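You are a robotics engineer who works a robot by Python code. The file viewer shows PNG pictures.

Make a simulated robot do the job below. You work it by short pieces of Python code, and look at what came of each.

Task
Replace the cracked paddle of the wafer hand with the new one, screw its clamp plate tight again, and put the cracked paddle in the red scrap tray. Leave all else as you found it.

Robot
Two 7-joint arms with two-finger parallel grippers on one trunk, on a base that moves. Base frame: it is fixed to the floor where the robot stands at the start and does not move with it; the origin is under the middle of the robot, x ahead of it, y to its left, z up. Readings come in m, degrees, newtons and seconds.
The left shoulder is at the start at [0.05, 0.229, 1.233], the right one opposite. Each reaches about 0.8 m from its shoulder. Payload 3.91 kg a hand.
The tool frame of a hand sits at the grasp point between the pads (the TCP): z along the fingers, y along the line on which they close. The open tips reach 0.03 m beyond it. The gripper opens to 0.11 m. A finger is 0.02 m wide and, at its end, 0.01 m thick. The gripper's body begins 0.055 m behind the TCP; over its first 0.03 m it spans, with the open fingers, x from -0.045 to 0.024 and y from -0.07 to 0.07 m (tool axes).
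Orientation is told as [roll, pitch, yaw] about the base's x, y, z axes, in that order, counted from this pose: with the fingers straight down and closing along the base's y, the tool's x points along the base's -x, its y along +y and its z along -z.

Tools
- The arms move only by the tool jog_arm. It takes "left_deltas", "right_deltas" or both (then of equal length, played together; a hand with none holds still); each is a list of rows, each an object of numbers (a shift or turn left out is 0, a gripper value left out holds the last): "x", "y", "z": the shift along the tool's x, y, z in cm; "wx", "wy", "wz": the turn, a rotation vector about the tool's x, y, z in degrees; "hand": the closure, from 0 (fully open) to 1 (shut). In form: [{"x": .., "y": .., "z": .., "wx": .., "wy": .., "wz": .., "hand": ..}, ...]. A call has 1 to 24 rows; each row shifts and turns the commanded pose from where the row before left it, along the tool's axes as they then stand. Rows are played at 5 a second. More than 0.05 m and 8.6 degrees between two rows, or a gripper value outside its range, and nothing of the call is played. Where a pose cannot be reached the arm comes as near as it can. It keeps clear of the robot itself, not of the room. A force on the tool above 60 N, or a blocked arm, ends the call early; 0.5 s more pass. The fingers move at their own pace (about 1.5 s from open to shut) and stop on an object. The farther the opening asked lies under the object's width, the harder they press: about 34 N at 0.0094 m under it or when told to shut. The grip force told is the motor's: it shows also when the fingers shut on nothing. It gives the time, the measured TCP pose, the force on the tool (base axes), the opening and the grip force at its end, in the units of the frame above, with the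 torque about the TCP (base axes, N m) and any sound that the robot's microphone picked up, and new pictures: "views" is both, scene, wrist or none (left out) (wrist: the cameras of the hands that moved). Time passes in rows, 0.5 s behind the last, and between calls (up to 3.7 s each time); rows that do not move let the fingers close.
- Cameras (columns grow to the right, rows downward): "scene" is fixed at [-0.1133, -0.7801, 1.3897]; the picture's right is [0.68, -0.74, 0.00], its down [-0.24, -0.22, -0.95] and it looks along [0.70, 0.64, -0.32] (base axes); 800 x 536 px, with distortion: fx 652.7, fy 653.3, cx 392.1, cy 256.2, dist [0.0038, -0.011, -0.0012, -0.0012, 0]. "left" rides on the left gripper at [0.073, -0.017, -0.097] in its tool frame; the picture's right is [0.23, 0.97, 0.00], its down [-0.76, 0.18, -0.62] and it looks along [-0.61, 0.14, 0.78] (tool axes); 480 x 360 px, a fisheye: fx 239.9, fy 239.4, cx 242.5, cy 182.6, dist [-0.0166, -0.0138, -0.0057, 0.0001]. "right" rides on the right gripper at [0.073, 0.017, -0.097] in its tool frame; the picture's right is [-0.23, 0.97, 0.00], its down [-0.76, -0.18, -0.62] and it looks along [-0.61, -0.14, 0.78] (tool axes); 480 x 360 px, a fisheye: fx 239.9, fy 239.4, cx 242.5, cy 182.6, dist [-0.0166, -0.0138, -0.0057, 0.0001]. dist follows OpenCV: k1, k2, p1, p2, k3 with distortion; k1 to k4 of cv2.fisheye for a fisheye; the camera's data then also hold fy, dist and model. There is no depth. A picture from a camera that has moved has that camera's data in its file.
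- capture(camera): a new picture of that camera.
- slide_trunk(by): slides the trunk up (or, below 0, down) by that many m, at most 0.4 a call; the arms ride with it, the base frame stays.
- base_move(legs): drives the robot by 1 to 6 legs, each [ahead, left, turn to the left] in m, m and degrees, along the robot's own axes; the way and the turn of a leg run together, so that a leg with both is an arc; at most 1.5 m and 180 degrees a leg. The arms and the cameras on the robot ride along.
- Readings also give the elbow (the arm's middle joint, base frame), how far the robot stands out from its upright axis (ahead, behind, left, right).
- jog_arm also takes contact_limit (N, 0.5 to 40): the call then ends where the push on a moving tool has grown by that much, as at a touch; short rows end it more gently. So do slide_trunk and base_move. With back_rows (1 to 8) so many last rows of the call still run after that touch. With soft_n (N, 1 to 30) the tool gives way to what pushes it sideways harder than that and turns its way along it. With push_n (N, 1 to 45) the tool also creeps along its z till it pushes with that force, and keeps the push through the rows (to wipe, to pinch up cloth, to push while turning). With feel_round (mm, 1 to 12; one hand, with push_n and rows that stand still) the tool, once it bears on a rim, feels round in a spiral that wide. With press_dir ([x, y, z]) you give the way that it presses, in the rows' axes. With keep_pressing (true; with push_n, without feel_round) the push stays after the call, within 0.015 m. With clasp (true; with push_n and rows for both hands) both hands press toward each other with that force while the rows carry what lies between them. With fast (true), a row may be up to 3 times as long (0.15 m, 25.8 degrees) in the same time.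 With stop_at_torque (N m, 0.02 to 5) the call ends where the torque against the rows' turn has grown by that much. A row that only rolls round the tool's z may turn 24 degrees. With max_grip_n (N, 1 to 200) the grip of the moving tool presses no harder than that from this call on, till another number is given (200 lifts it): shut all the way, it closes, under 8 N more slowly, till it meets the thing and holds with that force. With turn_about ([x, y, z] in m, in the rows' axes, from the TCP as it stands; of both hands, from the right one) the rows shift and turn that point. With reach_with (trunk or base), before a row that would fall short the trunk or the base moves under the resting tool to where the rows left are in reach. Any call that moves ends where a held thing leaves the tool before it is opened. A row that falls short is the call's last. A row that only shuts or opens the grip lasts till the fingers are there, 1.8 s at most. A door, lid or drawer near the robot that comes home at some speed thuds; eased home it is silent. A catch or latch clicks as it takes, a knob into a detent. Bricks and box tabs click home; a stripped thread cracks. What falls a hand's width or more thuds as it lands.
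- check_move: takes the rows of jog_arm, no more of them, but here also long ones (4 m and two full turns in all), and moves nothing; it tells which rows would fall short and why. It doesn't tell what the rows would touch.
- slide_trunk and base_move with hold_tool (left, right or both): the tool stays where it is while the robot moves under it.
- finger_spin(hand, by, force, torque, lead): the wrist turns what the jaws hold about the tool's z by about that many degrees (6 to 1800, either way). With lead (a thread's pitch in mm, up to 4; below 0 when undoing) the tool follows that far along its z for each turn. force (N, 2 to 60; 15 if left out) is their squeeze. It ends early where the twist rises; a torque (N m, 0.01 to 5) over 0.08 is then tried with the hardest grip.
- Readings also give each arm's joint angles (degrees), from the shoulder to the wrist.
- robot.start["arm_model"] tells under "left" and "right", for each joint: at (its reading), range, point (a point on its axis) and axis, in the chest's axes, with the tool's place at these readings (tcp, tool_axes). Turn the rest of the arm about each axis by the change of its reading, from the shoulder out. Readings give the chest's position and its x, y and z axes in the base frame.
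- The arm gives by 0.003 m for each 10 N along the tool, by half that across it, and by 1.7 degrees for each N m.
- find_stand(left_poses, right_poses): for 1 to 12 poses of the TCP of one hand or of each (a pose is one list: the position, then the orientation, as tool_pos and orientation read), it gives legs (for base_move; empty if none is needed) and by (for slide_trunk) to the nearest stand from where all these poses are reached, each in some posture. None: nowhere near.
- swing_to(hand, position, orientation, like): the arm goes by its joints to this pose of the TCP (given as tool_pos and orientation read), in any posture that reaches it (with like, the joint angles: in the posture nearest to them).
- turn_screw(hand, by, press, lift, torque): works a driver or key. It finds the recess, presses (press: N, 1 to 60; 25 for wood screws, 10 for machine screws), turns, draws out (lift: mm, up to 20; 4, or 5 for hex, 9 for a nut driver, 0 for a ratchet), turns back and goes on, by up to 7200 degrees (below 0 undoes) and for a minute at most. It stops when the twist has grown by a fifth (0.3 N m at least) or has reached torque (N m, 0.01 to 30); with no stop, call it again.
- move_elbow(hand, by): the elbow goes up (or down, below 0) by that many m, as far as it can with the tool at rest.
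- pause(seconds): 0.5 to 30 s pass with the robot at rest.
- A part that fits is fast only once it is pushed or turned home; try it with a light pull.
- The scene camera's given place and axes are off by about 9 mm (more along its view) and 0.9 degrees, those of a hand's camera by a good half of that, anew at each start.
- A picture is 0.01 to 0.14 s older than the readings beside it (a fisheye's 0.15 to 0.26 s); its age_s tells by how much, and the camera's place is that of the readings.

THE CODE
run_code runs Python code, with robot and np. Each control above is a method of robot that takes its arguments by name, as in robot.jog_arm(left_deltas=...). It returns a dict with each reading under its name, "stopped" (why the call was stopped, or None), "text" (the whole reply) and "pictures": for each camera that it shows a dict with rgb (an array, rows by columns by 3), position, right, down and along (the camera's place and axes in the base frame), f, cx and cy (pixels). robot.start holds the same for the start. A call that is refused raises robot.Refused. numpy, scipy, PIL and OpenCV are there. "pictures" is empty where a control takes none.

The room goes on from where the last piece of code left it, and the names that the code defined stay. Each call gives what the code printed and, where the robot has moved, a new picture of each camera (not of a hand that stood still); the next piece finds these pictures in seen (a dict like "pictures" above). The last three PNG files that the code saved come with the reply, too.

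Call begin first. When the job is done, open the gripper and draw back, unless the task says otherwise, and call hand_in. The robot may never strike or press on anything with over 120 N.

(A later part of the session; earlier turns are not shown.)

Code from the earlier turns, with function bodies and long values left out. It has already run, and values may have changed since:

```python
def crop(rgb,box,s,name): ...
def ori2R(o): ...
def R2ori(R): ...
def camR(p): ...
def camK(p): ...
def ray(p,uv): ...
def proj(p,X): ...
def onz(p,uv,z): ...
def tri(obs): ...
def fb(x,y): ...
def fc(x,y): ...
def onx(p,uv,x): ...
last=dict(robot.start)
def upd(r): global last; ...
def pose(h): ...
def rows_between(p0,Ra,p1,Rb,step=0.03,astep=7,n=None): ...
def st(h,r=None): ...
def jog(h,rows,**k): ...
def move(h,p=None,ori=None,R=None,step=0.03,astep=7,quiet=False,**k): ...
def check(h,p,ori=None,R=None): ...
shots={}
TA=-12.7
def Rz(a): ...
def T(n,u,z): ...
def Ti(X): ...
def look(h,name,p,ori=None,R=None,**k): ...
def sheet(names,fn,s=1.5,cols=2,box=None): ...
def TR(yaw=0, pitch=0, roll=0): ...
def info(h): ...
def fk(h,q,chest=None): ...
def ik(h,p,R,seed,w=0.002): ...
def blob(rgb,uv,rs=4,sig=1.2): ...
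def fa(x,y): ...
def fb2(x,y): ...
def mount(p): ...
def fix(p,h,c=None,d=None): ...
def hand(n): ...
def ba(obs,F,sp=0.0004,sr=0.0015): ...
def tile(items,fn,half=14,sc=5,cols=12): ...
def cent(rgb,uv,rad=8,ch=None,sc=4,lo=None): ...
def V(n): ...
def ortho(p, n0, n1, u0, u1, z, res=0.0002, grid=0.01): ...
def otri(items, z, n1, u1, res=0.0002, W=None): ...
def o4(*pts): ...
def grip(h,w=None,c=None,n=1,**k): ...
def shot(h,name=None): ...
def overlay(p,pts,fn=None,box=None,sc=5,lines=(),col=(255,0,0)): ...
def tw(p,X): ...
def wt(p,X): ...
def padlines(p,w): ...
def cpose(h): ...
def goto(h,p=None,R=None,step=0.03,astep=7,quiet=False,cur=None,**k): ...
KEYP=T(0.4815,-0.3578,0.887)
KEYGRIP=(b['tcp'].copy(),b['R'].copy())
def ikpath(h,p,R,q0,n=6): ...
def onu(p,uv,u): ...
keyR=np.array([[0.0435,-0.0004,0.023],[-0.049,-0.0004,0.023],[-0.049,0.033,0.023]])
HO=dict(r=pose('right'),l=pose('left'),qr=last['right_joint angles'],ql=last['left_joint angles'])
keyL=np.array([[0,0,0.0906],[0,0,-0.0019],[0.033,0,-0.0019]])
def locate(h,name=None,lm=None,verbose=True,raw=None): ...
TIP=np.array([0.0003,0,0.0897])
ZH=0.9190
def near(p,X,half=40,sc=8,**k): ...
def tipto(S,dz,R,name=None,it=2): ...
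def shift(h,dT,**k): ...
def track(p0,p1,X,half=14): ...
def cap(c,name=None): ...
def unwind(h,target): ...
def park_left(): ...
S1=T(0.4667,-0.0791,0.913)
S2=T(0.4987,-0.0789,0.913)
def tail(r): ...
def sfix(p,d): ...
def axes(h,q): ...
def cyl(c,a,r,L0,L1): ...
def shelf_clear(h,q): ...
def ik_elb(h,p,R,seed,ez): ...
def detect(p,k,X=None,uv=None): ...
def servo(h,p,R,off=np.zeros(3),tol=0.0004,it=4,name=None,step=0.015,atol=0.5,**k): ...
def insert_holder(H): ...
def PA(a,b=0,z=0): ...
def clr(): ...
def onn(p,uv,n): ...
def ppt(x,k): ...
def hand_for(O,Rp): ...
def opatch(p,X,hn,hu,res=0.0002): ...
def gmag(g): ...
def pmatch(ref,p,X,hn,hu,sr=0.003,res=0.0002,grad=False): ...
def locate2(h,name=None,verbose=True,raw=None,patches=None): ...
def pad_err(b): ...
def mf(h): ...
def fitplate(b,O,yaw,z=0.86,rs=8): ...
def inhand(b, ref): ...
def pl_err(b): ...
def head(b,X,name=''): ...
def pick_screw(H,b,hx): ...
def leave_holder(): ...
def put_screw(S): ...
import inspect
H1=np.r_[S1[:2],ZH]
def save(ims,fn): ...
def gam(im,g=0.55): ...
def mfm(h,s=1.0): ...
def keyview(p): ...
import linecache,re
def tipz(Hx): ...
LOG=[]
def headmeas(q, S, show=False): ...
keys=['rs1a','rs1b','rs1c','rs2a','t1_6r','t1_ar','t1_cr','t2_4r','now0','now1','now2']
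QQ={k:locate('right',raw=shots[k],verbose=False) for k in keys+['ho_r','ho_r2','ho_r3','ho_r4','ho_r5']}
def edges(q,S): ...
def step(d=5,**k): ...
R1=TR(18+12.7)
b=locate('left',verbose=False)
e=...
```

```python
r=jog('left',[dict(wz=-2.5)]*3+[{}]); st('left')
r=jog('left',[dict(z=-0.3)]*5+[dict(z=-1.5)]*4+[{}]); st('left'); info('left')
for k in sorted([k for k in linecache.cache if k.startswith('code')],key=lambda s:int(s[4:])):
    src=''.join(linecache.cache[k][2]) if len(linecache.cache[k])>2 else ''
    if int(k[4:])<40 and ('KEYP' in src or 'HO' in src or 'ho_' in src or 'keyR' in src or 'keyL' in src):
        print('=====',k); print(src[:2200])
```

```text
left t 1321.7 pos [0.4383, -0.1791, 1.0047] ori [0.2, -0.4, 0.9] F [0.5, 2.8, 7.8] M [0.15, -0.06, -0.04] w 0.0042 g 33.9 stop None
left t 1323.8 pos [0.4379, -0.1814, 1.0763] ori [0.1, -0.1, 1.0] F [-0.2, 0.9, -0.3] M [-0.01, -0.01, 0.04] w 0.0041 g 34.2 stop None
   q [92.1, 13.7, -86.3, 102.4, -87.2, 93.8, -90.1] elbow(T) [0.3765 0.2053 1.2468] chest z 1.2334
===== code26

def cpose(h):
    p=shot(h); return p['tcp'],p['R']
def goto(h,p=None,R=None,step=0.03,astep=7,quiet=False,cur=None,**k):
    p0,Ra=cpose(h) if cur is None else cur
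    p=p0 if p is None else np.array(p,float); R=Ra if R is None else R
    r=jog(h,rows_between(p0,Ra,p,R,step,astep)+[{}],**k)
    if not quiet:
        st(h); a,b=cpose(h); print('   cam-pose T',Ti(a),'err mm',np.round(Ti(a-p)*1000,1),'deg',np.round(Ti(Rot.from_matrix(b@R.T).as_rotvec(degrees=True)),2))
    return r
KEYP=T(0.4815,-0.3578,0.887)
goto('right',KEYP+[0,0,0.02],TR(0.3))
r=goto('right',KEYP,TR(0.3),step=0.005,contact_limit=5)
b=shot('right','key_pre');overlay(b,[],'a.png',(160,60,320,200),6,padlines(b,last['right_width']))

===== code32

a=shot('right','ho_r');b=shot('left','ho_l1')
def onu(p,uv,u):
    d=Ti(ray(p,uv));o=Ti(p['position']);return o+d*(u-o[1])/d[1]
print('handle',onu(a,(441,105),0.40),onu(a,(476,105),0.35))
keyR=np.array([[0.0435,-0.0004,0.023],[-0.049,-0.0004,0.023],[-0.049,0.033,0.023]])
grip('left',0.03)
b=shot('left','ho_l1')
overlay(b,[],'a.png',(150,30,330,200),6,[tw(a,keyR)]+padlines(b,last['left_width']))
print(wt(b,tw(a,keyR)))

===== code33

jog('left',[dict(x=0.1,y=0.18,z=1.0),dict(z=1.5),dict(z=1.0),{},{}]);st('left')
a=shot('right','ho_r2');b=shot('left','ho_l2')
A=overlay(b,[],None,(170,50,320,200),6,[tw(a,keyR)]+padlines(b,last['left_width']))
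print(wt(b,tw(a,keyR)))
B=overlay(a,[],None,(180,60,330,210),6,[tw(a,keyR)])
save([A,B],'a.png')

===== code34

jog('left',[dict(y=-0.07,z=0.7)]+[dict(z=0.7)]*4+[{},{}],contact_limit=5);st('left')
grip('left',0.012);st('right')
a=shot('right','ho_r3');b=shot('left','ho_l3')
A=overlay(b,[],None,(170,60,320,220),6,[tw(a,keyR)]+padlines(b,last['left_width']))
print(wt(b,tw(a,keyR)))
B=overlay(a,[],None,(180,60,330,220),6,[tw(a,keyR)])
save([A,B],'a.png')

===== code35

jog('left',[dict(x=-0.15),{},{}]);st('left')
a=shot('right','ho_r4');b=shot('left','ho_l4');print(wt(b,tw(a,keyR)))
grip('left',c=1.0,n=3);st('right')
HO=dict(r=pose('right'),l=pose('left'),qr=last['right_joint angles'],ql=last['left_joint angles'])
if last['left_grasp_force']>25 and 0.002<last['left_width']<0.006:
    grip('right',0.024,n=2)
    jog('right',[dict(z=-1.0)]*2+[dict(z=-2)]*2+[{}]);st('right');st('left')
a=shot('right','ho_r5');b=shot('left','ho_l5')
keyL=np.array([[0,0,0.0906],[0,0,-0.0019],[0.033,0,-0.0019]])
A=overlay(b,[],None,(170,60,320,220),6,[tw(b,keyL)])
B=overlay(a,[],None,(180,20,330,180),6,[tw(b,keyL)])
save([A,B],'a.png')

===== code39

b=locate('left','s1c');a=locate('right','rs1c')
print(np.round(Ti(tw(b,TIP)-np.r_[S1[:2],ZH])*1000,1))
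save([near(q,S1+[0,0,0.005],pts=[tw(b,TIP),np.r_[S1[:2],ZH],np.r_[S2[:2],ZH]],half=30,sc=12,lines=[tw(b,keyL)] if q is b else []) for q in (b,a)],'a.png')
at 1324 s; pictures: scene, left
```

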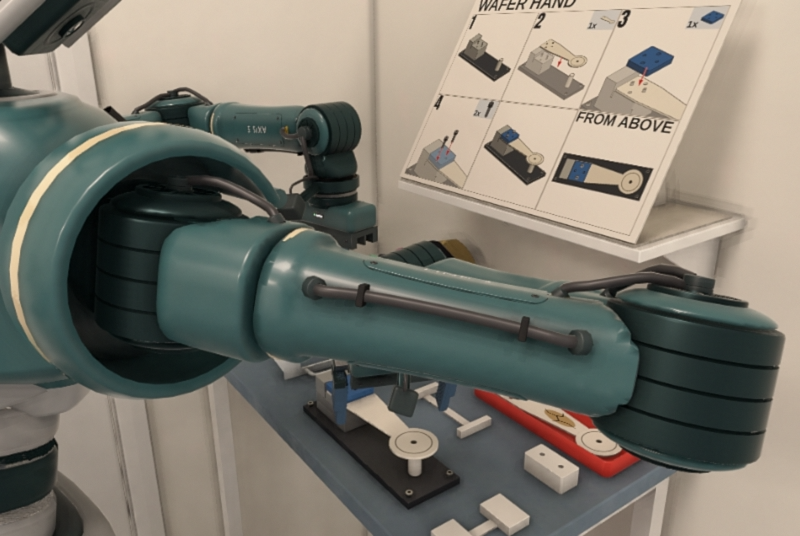

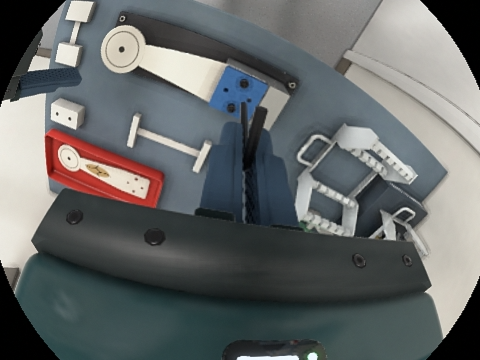

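```python
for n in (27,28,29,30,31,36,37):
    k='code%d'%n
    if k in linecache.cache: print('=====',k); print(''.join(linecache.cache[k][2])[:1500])
for h in 'rl': print(h,Ti(HO[h][0]),np.round(R2ori(Rz(-TA)@HO[h][1]),1),HO['q'+h])
for k in ['ho_r4','ho_l4','ho_r5','ho_l5','key_pre','key_grip','key_up']:
    h='left' if '_l' in k else 'right'; q=fix(shots[k],h); print(k,Ti(q['tcp']),np.round(R2ori(Rz(-TA)@q['R']),1))
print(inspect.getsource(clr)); print(KEYGRIP)
```

```text
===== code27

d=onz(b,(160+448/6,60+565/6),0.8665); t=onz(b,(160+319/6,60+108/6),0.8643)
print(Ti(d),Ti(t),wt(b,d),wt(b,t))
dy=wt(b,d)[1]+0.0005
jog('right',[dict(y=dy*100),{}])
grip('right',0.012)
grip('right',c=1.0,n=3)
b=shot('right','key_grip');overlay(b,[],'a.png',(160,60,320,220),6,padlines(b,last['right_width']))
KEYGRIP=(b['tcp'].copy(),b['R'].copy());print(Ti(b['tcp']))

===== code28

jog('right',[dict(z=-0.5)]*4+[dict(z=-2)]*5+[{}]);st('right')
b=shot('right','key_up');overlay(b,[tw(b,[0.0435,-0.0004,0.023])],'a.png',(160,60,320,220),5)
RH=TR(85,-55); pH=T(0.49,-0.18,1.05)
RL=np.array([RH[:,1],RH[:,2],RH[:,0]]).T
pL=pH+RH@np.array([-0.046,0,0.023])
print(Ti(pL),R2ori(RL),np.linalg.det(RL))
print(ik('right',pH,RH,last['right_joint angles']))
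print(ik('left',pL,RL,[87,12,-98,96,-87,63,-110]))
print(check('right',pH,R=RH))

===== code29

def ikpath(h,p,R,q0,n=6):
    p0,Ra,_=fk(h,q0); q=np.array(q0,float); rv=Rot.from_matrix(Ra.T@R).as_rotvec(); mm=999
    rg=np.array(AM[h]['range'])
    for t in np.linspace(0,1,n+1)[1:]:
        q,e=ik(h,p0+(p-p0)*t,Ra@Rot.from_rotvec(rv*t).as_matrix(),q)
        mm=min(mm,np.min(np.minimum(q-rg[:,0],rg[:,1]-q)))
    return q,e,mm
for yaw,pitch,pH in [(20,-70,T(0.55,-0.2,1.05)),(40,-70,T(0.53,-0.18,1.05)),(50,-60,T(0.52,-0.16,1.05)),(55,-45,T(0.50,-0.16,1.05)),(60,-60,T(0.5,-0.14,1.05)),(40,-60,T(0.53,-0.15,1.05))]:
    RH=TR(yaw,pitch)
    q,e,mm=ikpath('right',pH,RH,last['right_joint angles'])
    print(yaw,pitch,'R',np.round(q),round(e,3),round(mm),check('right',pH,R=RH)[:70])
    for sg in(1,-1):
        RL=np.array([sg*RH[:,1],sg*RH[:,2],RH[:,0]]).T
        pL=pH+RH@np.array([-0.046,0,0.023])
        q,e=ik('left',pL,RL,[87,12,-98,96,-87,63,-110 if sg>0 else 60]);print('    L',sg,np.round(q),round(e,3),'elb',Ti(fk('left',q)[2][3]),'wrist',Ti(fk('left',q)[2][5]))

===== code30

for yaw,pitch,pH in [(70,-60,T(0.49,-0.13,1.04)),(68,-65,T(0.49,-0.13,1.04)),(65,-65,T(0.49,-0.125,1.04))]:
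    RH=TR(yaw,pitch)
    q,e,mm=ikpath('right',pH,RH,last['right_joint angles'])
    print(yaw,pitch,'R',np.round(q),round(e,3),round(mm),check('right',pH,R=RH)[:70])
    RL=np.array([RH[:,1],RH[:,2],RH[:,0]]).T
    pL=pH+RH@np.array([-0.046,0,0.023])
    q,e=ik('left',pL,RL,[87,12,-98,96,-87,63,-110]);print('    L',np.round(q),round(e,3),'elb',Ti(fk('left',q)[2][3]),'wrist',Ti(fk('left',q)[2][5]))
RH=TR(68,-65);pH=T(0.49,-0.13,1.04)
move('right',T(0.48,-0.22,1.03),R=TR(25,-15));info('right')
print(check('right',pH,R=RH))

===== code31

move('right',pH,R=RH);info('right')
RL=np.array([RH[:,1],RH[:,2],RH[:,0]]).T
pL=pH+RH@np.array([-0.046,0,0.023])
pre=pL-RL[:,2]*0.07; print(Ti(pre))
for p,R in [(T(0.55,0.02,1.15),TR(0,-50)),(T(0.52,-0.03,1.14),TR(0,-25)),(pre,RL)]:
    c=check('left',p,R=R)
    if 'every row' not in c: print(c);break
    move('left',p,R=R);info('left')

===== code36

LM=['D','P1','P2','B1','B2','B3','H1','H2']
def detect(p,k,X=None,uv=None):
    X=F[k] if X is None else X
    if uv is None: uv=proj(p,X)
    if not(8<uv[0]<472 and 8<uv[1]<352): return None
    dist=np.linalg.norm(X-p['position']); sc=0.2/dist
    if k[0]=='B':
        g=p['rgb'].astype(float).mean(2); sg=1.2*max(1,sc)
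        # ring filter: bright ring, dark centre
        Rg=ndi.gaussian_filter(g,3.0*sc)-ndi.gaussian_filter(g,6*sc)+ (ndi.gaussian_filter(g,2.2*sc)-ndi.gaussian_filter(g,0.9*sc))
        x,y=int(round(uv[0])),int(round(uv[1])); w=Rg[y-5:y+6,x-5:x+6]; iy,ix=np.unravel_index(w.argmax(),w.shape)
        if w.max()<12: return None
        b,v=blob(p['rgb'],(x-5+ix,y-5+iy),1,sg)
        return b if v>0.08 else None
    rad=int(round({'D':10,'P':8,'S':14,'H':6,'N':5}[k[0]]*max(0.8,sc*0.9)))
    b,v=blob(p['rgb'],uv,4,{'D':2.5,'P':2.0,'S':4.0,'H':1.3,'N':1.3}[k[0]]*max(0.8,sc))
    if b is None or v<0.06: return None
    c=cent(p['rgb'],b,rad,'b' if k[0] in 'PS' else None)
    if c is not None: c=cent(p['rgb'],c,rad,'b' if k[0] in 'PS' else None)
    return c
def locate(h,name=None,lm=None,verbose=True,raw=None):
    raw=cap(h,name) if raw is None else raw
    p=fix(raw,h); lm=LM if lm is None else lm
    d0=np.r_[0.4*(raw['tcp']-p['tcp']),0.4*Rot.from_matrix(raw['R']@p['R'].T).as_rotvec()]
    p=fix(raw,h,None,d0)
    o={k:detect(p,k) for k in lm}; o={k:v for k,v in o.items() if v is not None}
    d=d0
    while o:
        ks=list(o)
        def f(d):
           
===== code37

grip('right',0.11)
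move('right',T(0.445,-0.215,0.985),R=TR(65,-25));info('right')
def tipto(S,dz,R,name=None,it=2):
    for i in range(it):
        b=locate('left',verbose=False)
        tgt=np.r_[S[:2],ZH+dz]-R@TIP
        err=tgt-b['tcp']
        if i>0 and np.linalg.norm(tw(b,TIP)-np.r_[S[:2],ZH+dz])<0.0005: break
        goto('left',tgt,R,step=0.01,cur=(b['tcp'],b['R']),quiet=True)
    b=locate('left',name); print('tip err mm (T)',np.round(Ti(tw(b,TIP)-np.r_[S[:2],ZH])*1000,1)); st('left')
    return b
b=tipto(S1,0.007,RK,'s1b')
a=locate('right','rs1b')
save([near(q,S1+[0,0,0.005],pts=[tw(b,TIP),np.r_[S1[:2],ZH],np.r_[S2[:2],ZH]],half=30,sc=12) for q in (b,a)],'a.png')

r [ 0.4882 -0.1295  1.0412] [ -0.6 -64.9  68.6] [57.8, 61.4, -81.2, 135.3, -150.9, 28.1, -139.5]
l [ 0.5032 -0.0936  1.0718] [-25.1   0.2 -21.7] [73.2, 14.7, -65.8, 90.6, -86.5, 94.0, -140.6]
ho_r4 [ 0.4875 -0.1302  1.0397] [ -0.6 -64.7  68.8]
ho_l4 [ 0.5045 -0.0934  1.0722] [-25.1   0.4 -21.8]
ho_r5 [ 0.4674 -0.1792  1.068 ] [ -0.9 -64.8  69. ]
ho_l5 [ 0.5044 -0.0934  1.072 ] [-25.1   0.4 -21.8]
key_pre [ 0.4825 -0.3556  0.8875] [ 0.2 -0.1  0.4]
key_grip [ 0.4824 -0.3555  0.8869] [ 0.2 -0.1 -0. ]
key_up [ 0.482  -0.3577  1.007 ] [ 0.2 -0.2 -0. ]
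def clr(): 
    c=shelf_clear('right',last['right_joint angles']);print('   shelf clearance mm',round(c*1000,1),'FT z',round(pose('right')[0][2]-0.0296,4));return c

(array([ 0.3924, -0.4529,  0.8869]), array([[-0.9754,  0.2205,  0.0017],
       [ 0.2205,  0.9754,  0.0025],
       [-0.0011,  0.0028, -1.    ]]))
at 1324 s; pictures: none, as the robot has not moved
```

```python
pHl,RHl=HO['l']; pHr,RHr=HO['r']
print(check('left',pHl,R=RHl)[:100])
move('left',pHl,R=RHl,step=0.02,astep=6); info('left')
preR=pHr-RHr[:,2]*0.07
print(check('right',preR,R=RHr)[:100])
grip('right',0.03,max_grip_n=200)
move('right',preR,R=RHr,step=0.02,astep=6); info('right'); st('left')
a=shot('right','hb_r1');b=shot('left','hb_l1')
print(np.round(wt(a,tw(b,keyL)),4))
A=overlay(b,[],None,(170,60,320,220),5,[tw(b,keyL)])
B=overlay(a,[],None,(180,20,330,180),5,[tw(b,keyL)]+padlines(a,last['right_width']))
save([A,B],'a.png')
```

```text
every row is in reach
left t 1325.9 pos [0.4705, -0.1997, 1.0719] ori [-25.1, -0.1, -33.7] F [-0.2, 0.6, -0.3] M [0.0, -0.01, -0.01] w 0.0041 g 34.1 stop None
   q [81.0, 18.0, -76.7, 91.6, -78.8, 84.8, -141.1] elbow(T) [0.3634 0.2275 1.19  ] chest z 1.2332
every row is in reach
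right t 1327.4 pos [0.384, -0.3289, 0.9849] ori [0.5, -25.2, 54.8] F [0.3, 0.4, -0.2] M [0.02, 0.03, 0.02] w 0.0305 g 0.0 stop None
right t 1329.3 pos [0.4131, -0.2858, 1.0708] ori [-0.6, -65.2, 56.3] F [0.1, 0.1, -1.2] M [0.04, -0.02, 0.02] w 0.0305 g 0.1 stop None
   q [66.5, 78.0, -88.1, 143.7, -142.1, 19.8, -144.8] elbow(T) [ 0.3286 -0.6337  1.2015] chest z 1.2332
left t 1329.3 pos [0.4706, -0.1998, 1.0717] ori [-25.1, -0.1, -33.8] F [-0.3, 0.1, -0.7] M [0.0, 0.0, 0.0] w 0.0041 g 33.8 stop None
[[ 0.0438  0.0016  0.0935]
 [-0.0487  0.0015  0.0941]
 [-0.0488  0.0345  0.0937]]
at 1330 s; pictures: scene, right, left, a.png
```

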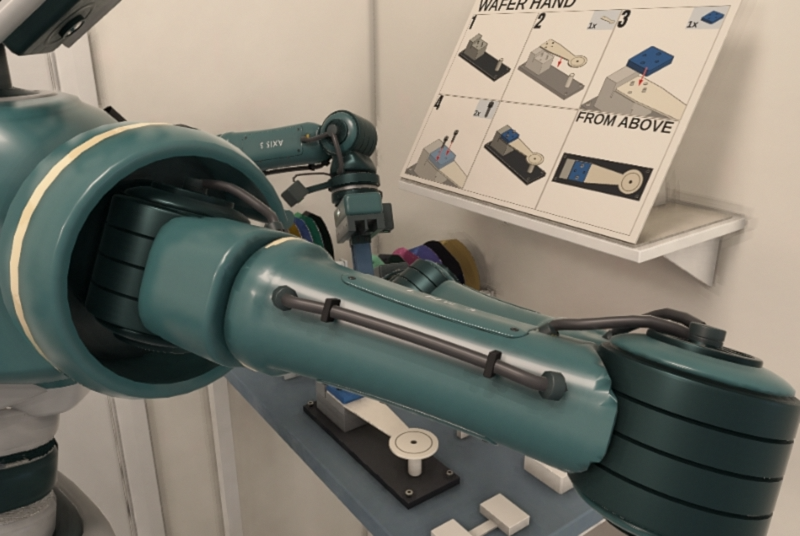

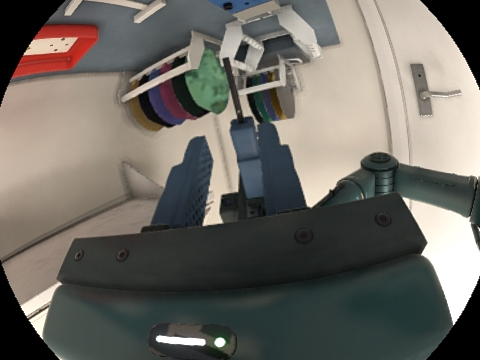

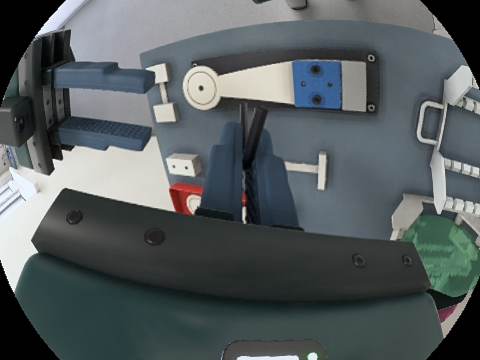

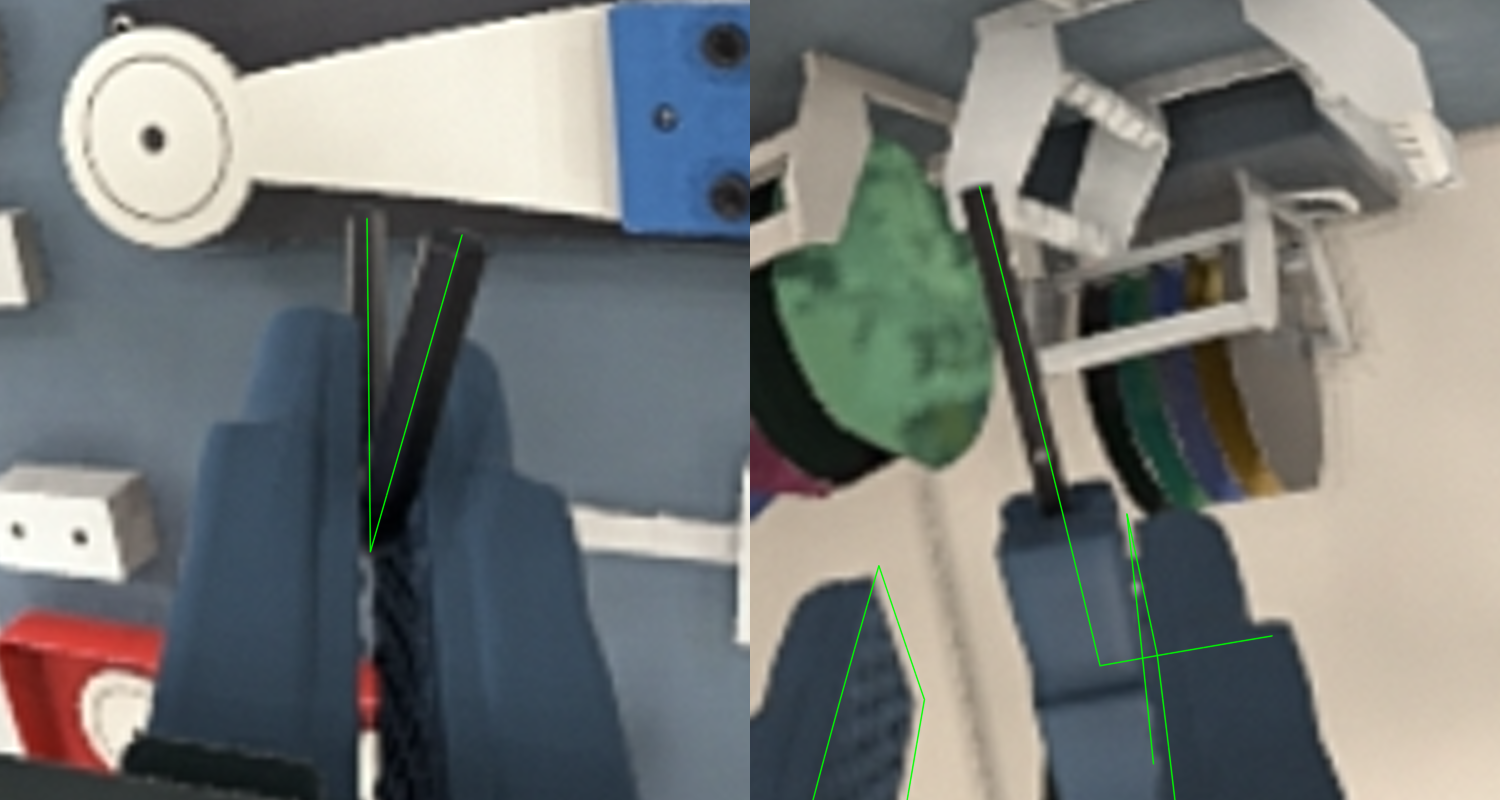

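```python
r=jog('right',[dict(y=0.12,z=1.5),dict(z=1.5),dict(z=1.0),{},{}],contact_limit=5); st('right')
a=shot('right','hb_r2');b=shot('left','hb_l2'); kk=wt(a,tw(b,keyL)); print(np.round(kk,4))
dz=kk[:2,2].mean()-0.023; dy=kk[:2,1].mean()
if not r['stopped'] and abs(dy)<0.004:
    r=jog('right',[dict(y=dy*100/5,z=dz*100/5)]*5+[{},{}],contact_limit=5); st('right')
    grip('right',0.012); st('left')
a=shot('right','hb_r3');b=shot('left','hb_l3'); print(np.round(wt(a,tw(b,keyL)),4))
A=overlay(b,[],None,(170,60,320,220),5,[tw(b,keyL)])
B=overlay(a,[],None,(180,40,330,200),5,[tw(b,keyL)]+padlines(a,last['right_width']))
save([A,B],'a.png')
```

```text
right t 1332.0 pos [0.4319, -0.2553, 1.0532] ori [-0.6, -65.1, 56.1] F [-0.9, 0.1, -0.1] M [-0.01, 0.05, -0.03] w 0.0305 g 0.0 stop None
[[ 0.0444  0.0015  0.0532]
 [-0.0481  0.0013  0.0538]
 [-0.0482  0.0343  0.0535]]
right t 1334.4 pos [0.4461, -0.2323, 1.0406] ori [-0.7, -65.1, 56.1] F [-0.1, -0.5, 0.7] M [-0.03, 0.0, 0.02] w 0.0305 g 0.1 stop None
right t 1335.4 pos [0.4462, -0.2322, 1.0406] ori [-0.7, -65.0, 56.1] F [-0.7, 0.1, 0.0] M [0.01, -0.03, 0.01] w 0.0124 g 0.0 stop None
left t 1335.4 pos [0.4706, -0.1998, 1.0716] ori [-25.2, -0.1, -33.8] F [0.0, 0.0, -0.3] M [0.0, 0.0, -0.02] w 0.0041 g 34.2 stop None
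[[ 0.046  -0.0011  0.0253]
 [-0.0465 -0.0011  0.0257]
 [-0.0465  0.0319  0.0254]]
at 1336 s; pictures: scene, right, a.png
```

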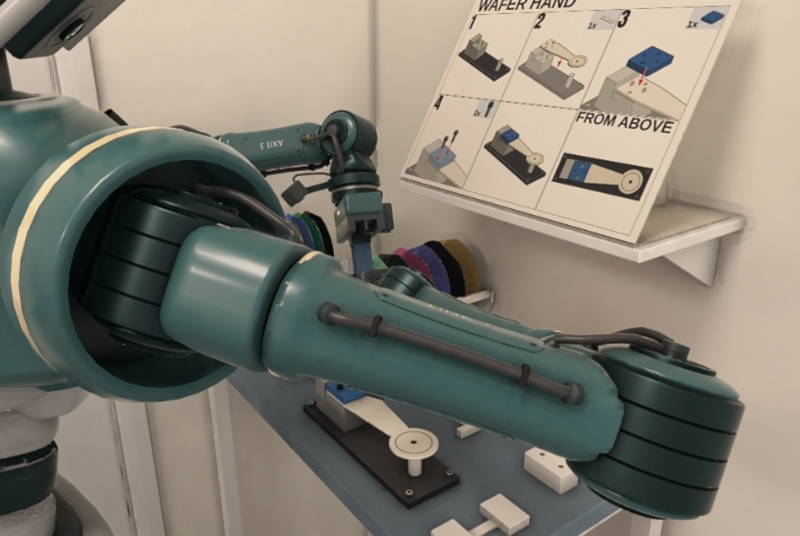

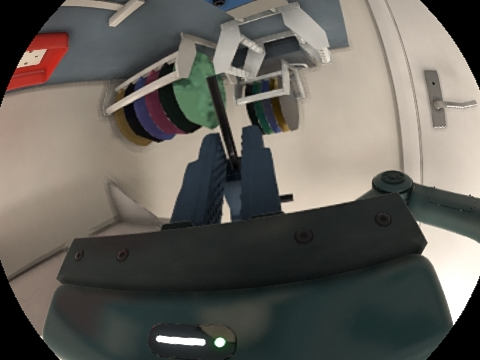

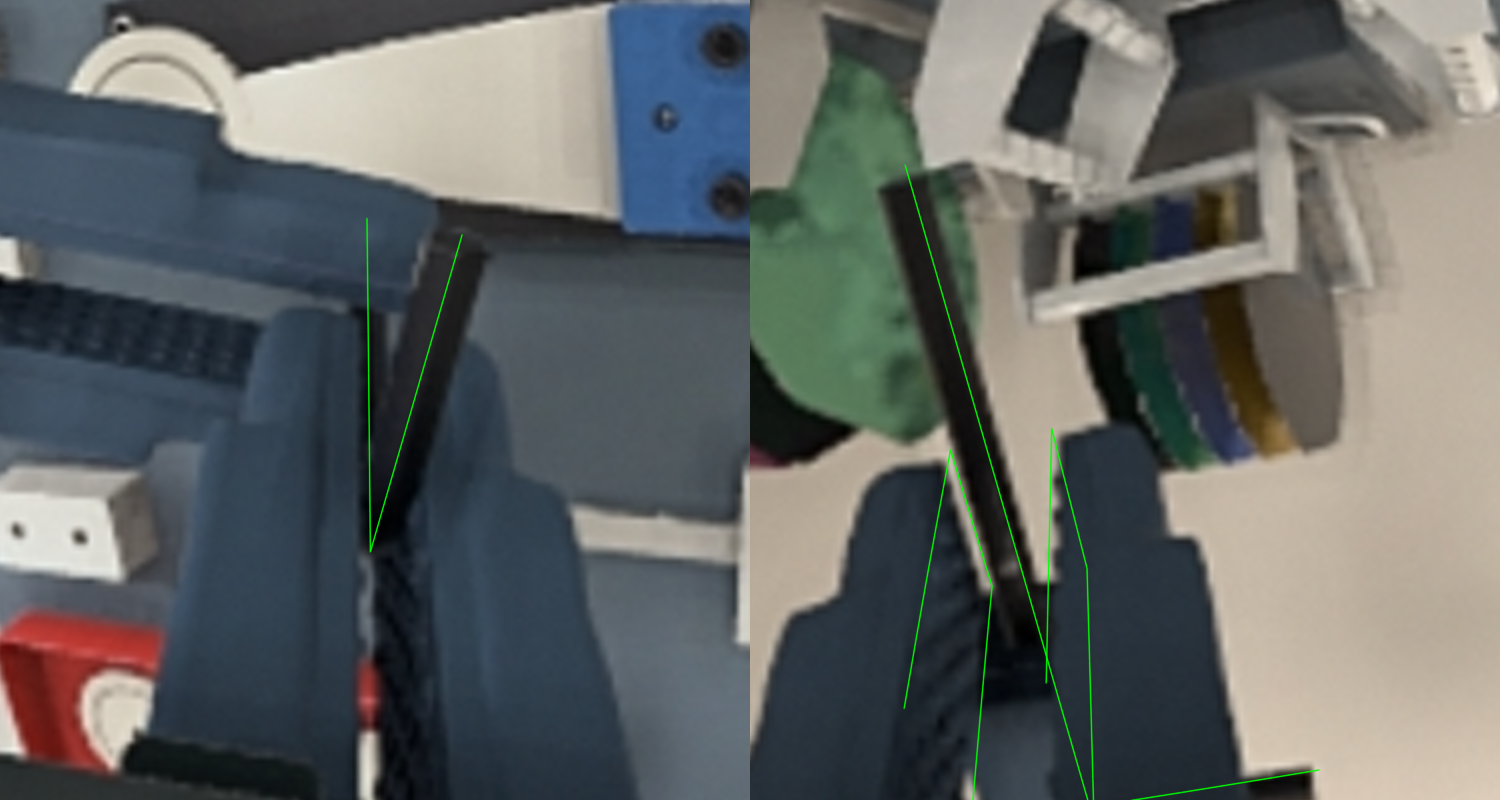

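```python
a0=fix(shots['ho_r4'],'right'); b0=fix(shots['ho_l4'],'left')
save([gam(overlay(a0,[],None,(190,60,300,210),6,[tw(a0,keyR)]),0.7),gam(overlay(a,[],None,(190,60,300,210),6,[tw(a,keyR)]),0.7)],'a.png')
save([gam(overlay(b0,[],None,(190,70,300,180),6,[tw(b0,keyL)]),0.7),gam(overlay(b,[],None,(190,70,300,180),6,[tw(b,keyL)]),0.7)],'b.png')
```

```text
at 1336 s; pictures: a.png, b.png
```

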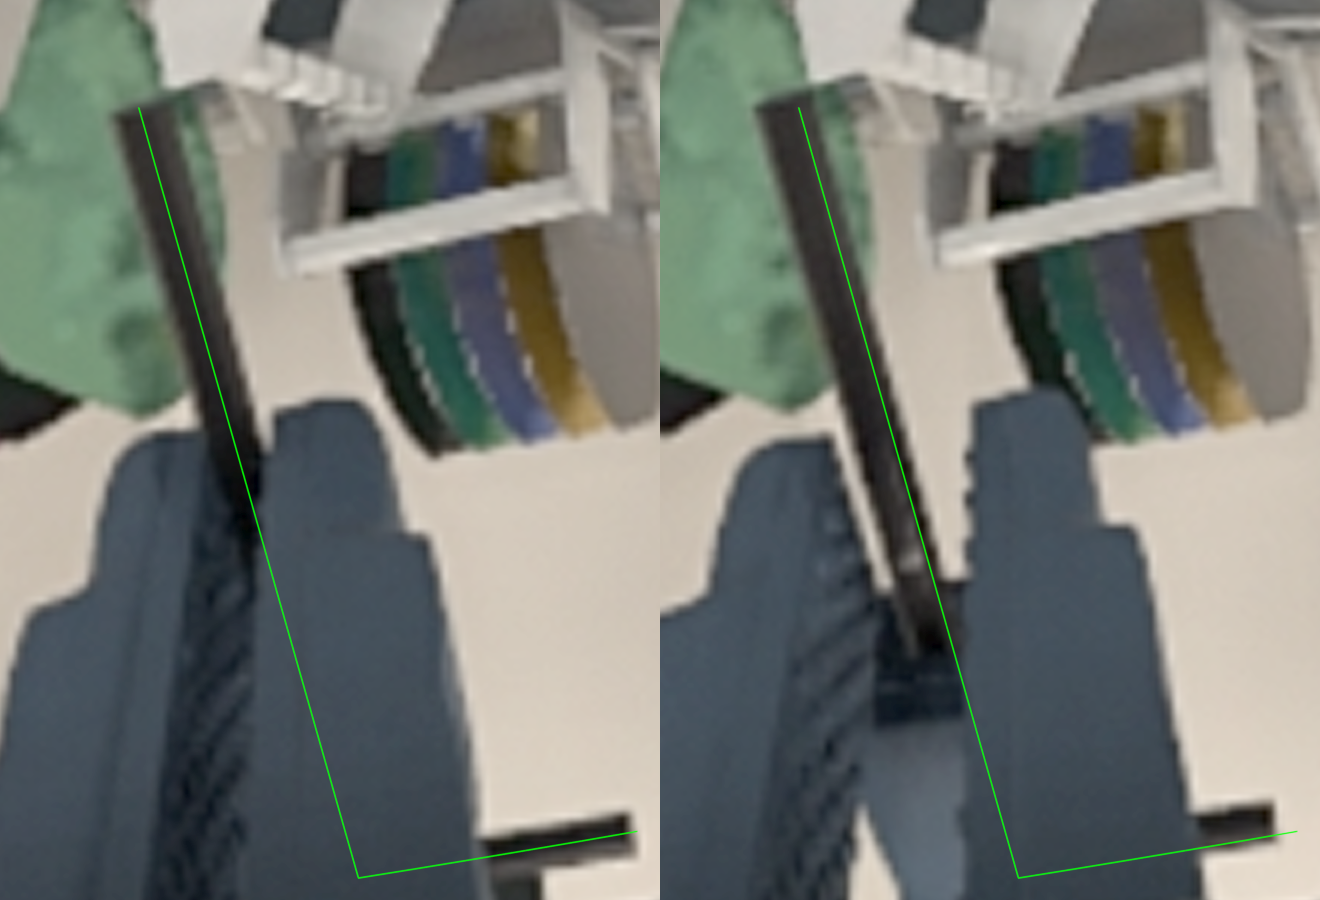

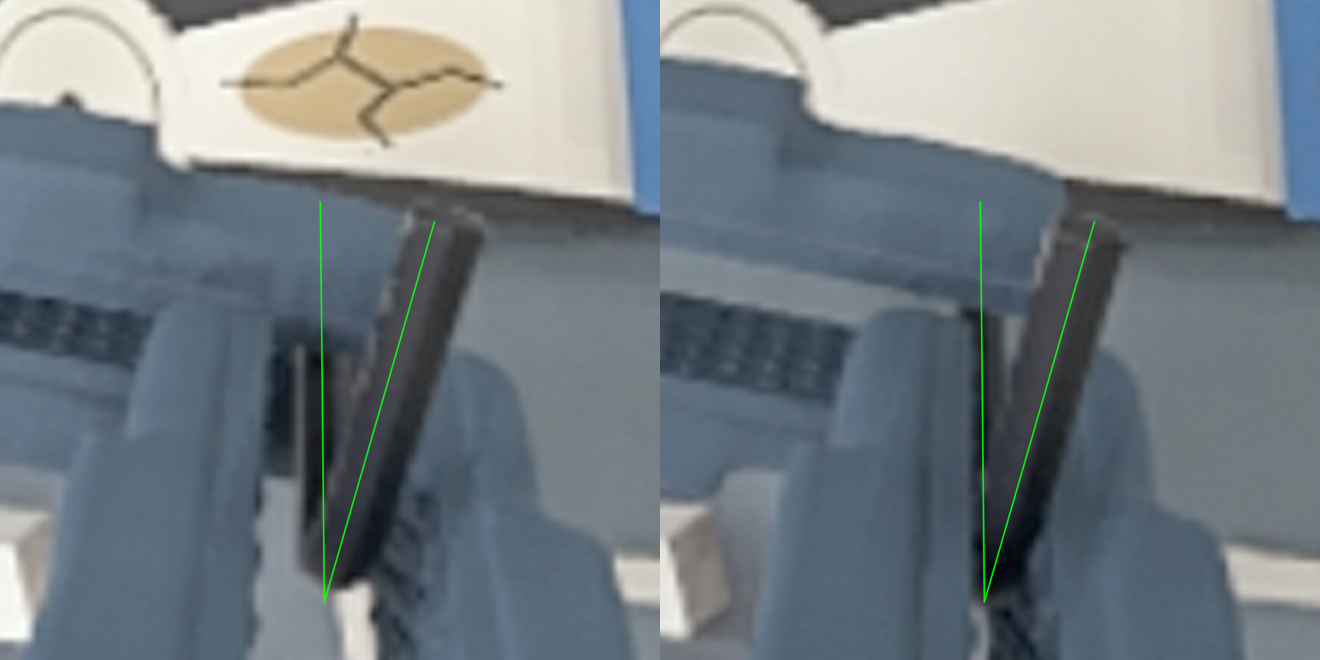

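```python
jog('right',[dict(y=-0.13,z=0.15),{},{}]); st('right')
a=shot('right','hb_r4');b=shot('left','hb_l4'); print(np.round(wt(a,tw(b,keyL)),4))
A=gam(overlay(a,[],None,(190,60,300,210),5,[tw(a,keyR)]),0.7)
grip('right',c=1.0,n=3); st('left')
a=shot('right','hb_r5')
B=gam(overlay(a,[],None,(190,60,300,210),5,[tw(a,keyR)]),0.7)
ims=[A,B]
if last['right_grasp_force']>25 and 0.003<last['right_width']<0.006:
    grip('left',0.024,n=3); st('right')
    a=shot('right','hb_r6'); ims.append(gam(overlay(a,[],None,(190,60,300,210),5,[tw(a,keyR)]),0.7))
save(ims,'a.png')
```

```text
right t 1336.8 pos [0.4469, -0.232, 1.0408] ori [-0.7, -65.0, 56.1] F [-0.2, 0.4, 0.0] M [-0.01, -0.04, 0.0] w 0.0124 g 0.1 stop None
[[ 0.0433 -0.0015  0.0228]
 [-0.0492 -0.0016  0.0234]
 [-0.0492  0.0314  0.0231]]
right t 1338.6 pos [0.4474, -0.2323, 1.0409] ori [-0.6, -65.0, 56.0] F [1.3, -1.3, -0.9] M [-0.01, 0.02, 0.01] w 0.0048 g 33.7 stop None
left t 1338.6 pos [0.4703, -0.1996, 1.0717] ori [-25.1, 0.0, -33.8] F [-2.0, 1.3, -0.2] M [0.04, 0.04, 0.01] w 0.0041 g 33.7 stop None
left t 1340.6 pos [0.4701, -0.2, 1.0716] ori [-25.1, 0.0, -33.8] F [0.3, -0.7, -0.5] M [0.0, 0.01, 0.0] w 0.0241 g 0.1 stop None
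right t 1340.6 pos [0.447, -0.232, 1.0408] ori [-0.5, -64.9, 56.0] F [0.0, 0.4, -0.3] M [0.02, 0.02, -0.01] w 0.0048 g 33.6 stop None
at 1341 s; pictures: scene, right, left, a.png
```

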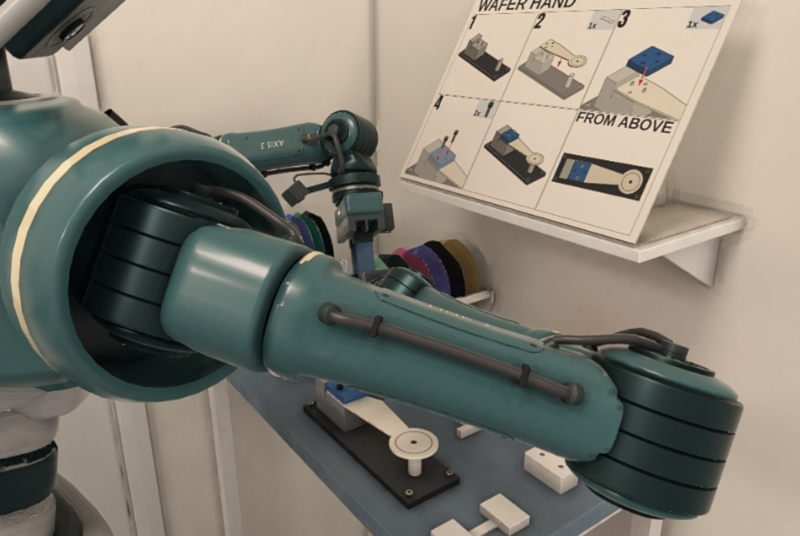

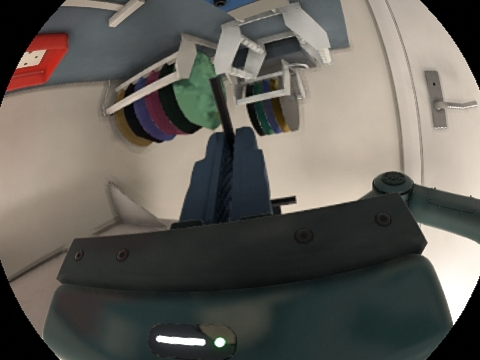

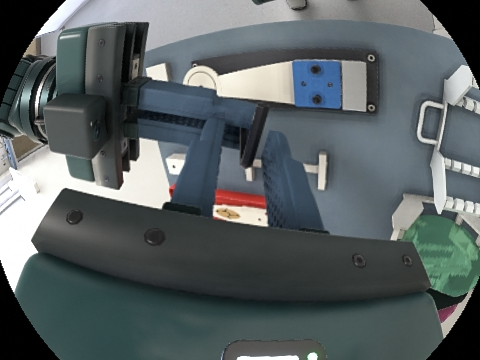

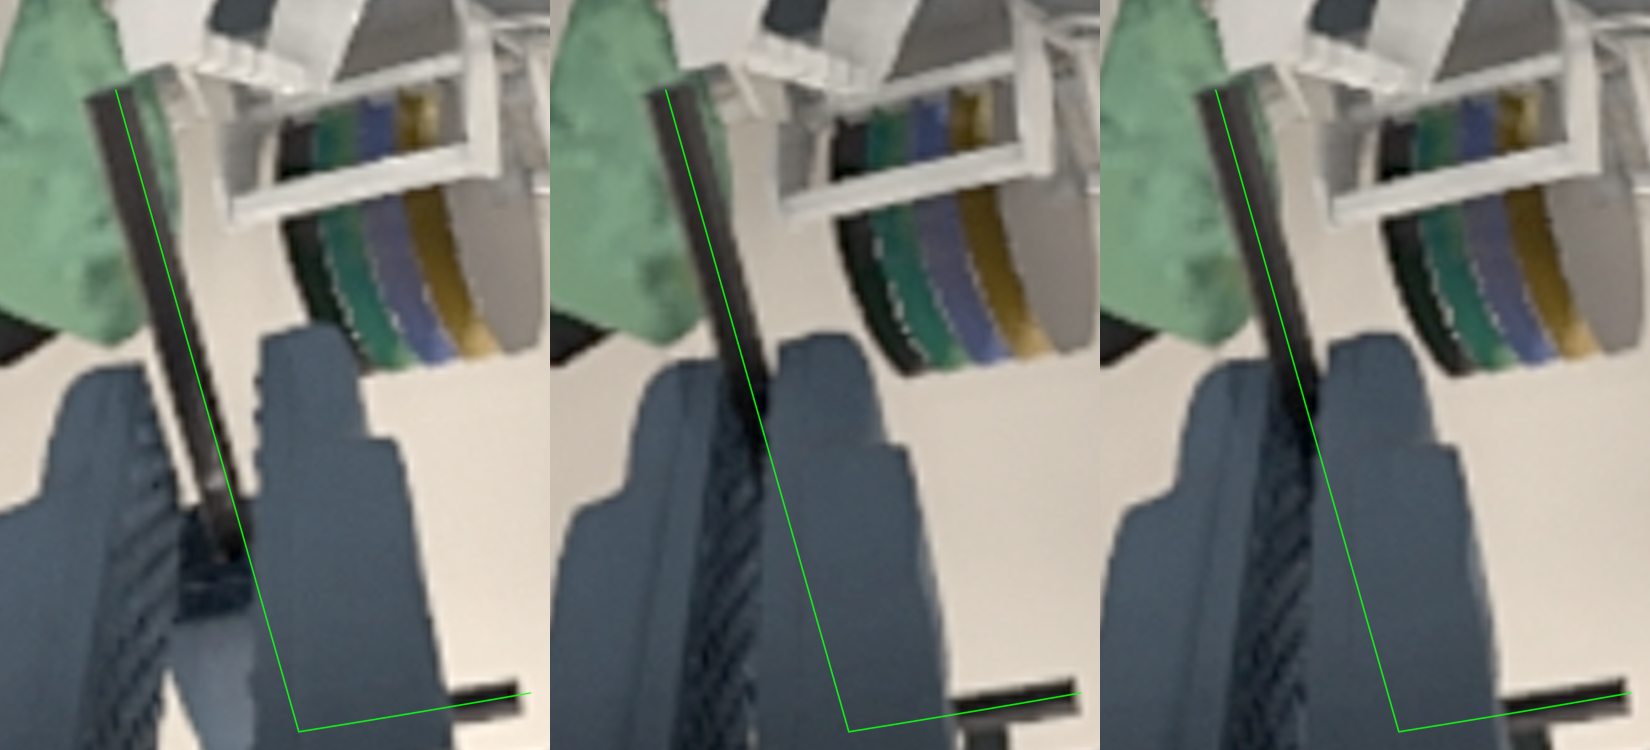

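```python
r=jog('left',[dict(z=-1.0)]*3+[dict(z=-2)]*2+[{}],contact_limit=6); st('left'); st('right')
if not r['stopped']:
    move('left',T(0.50,-0.01,1.14),R=TR(0,-15)); info('left')
    print(check('right',T(0.48,-0.22,1.03),R=TR(25,-15))[:80])
    move('right',T(0.48,-0.22,1.03),R=TR(25,-15),step=0.02,astep=6); info('right')
    print(check('right',KEYP+[0,0,0.08],R=TR(0.0))[:80])
    move('right',KEYP+[0,0,0.08],R=TR(0.0),step=0.02,astep=6); info('right'); clr()
a=shot('right','kb1')
blocks=[[T(0.438,-0.358,0.864),T(0.533,-0.358,0.864),T(0.533,-0.325,0.864)]]
overlay(a,[],'a.png',(140,20,340,220),5,[tw(a,keyR)]+blocks)
```

```text
left t 1344.4 pos [0.4868, -0.1749, 1.1358] ori [-25.2, 0.0, -33.8] F [0.1, -0.4, 0.2] M [0.02, 0.02, -0.03] w 0.0241 g 0.0 stop None
right t 1344.4 pos [0.447, -0.2321, 1.0408] ori [-0.5, -64.9, 56.0] F [0.1, 0.1, -0.1] M [-0.01, 0.03, 0.02] w 0.0048 g 34.5 stop None
left t 1346.1 pos [0.4861, -0.1205, 1.1395] ori [0.1, -15.1, -12.9] F [0.0, 0.2, 0.3] M [0.02, 0.0, 0.0] w 0.0241 g 0.1 stop None
   q [96.6, 26.1, -81.4, 109.3, -94.8, 94.0, -110.0] elbow(T) [0.3409 0.2655 1.2752] chest z 1.238
every row is in reach
right t 1348.7 pos [0.42, -0.3193, 1.0314] ori [-0.1, -14.9, 12.3] F [0.7, -0.3, -0.3] M [-0.01, 0.02, -0.02] w 0.0048 g 34.2 stop None
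   q [78.2, 51.2, -82.7, 134.0, -110.7, 88.5, -110.7] elbow(T) [ 0.4397 -0.5404  1.1993] chest z 1.238
every row is in reach
right t 1350.6 pos [0.3913, -0.4541, 0.9638] ori [0.3, -0.2, -12.7] F [0.0, -0.3, 0.1] M [0.02, 0.01, 0.03] w 0.0048 g 33.9 stop None
   q [68.4, 73.9, -84.3, 128.0, -104.1, 81.6, -112.6] elbow(T) [ 0.3514 -0.6259  1.2045] chest z 1.238
   shelf clearance mm 125.9 FT z 0.9342
at 1351 s; pictures: scene, right, left, a.png
```

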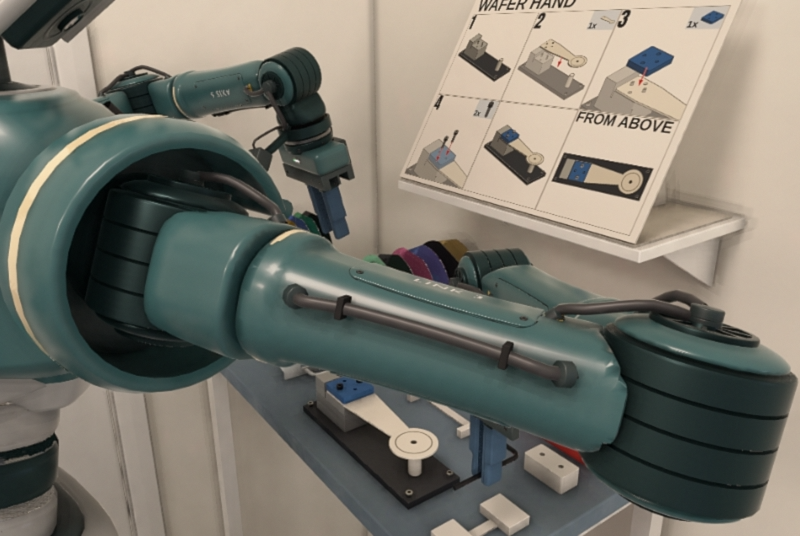

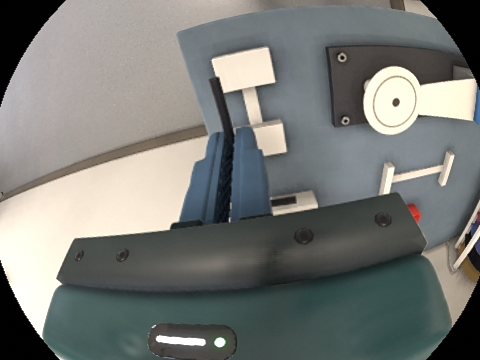

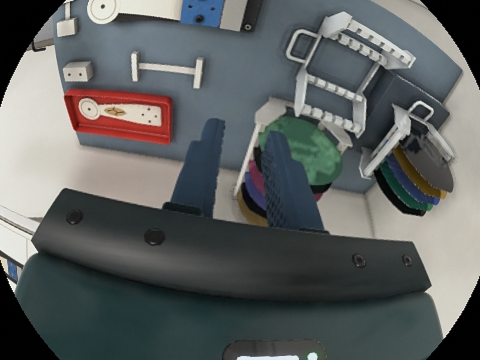

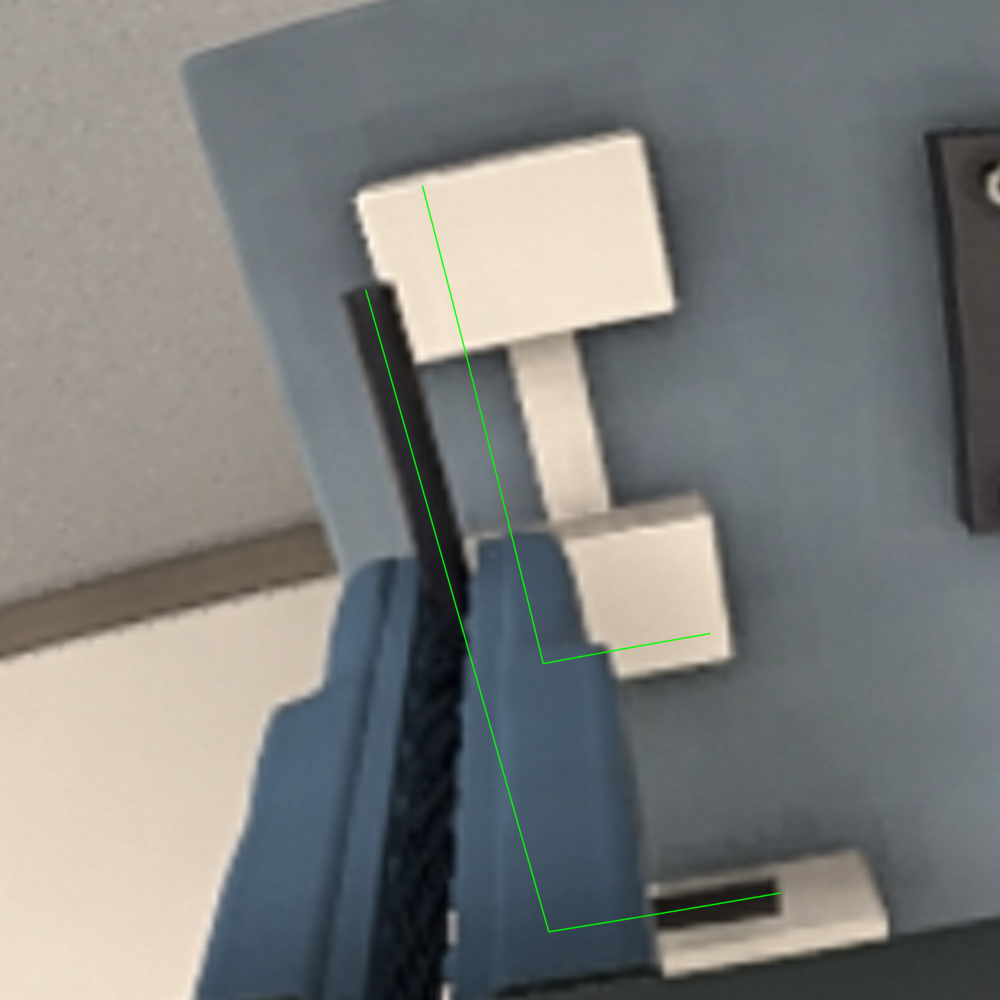

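```python
pk=T(0.4822,-0.3565,0.8869)
goto('right',pk+[0,0,0.012],TR(0.0),step=0.015)
a=shot('right','kb2'); a0=fix(shots['key_grip'],'right'); a1=fix(shots['key_pre'],'right')
def rect(n0,n1,u0,u1,z): return [T(n0,u0,z),T(n1,u0,z),T(n1,u1,z),T(n0,u1,z),T(n0,u0,z)]
L=[rect(0.4385,0.4685,-0.367,-0.319,0.862),rect(0.508,0.538,-0.367,-0.319,0.862)]
save([overlay(a0,[],None,(180,50,320,220),5,L),overlay(a,[],None,(180,50,320,220),5,L)],'a.png')
```

```text
right t 1352.6 pos [0.394, -0.4538, 0.8994] ori [0.2, -0.2, -13.0] F [-0.7, 0.5, -0.8] M [0.05, 0.01, -0.03] w 0.0048 g 34.0 stop None
   cam-pose T [ 0.4823 -0.3566  0.8981] err mm [ 0.1 -0.1 -0.8] deg [ 0.17 -0.11 -0.31]
at 1353 s; pictures: scene, right, a.png
```

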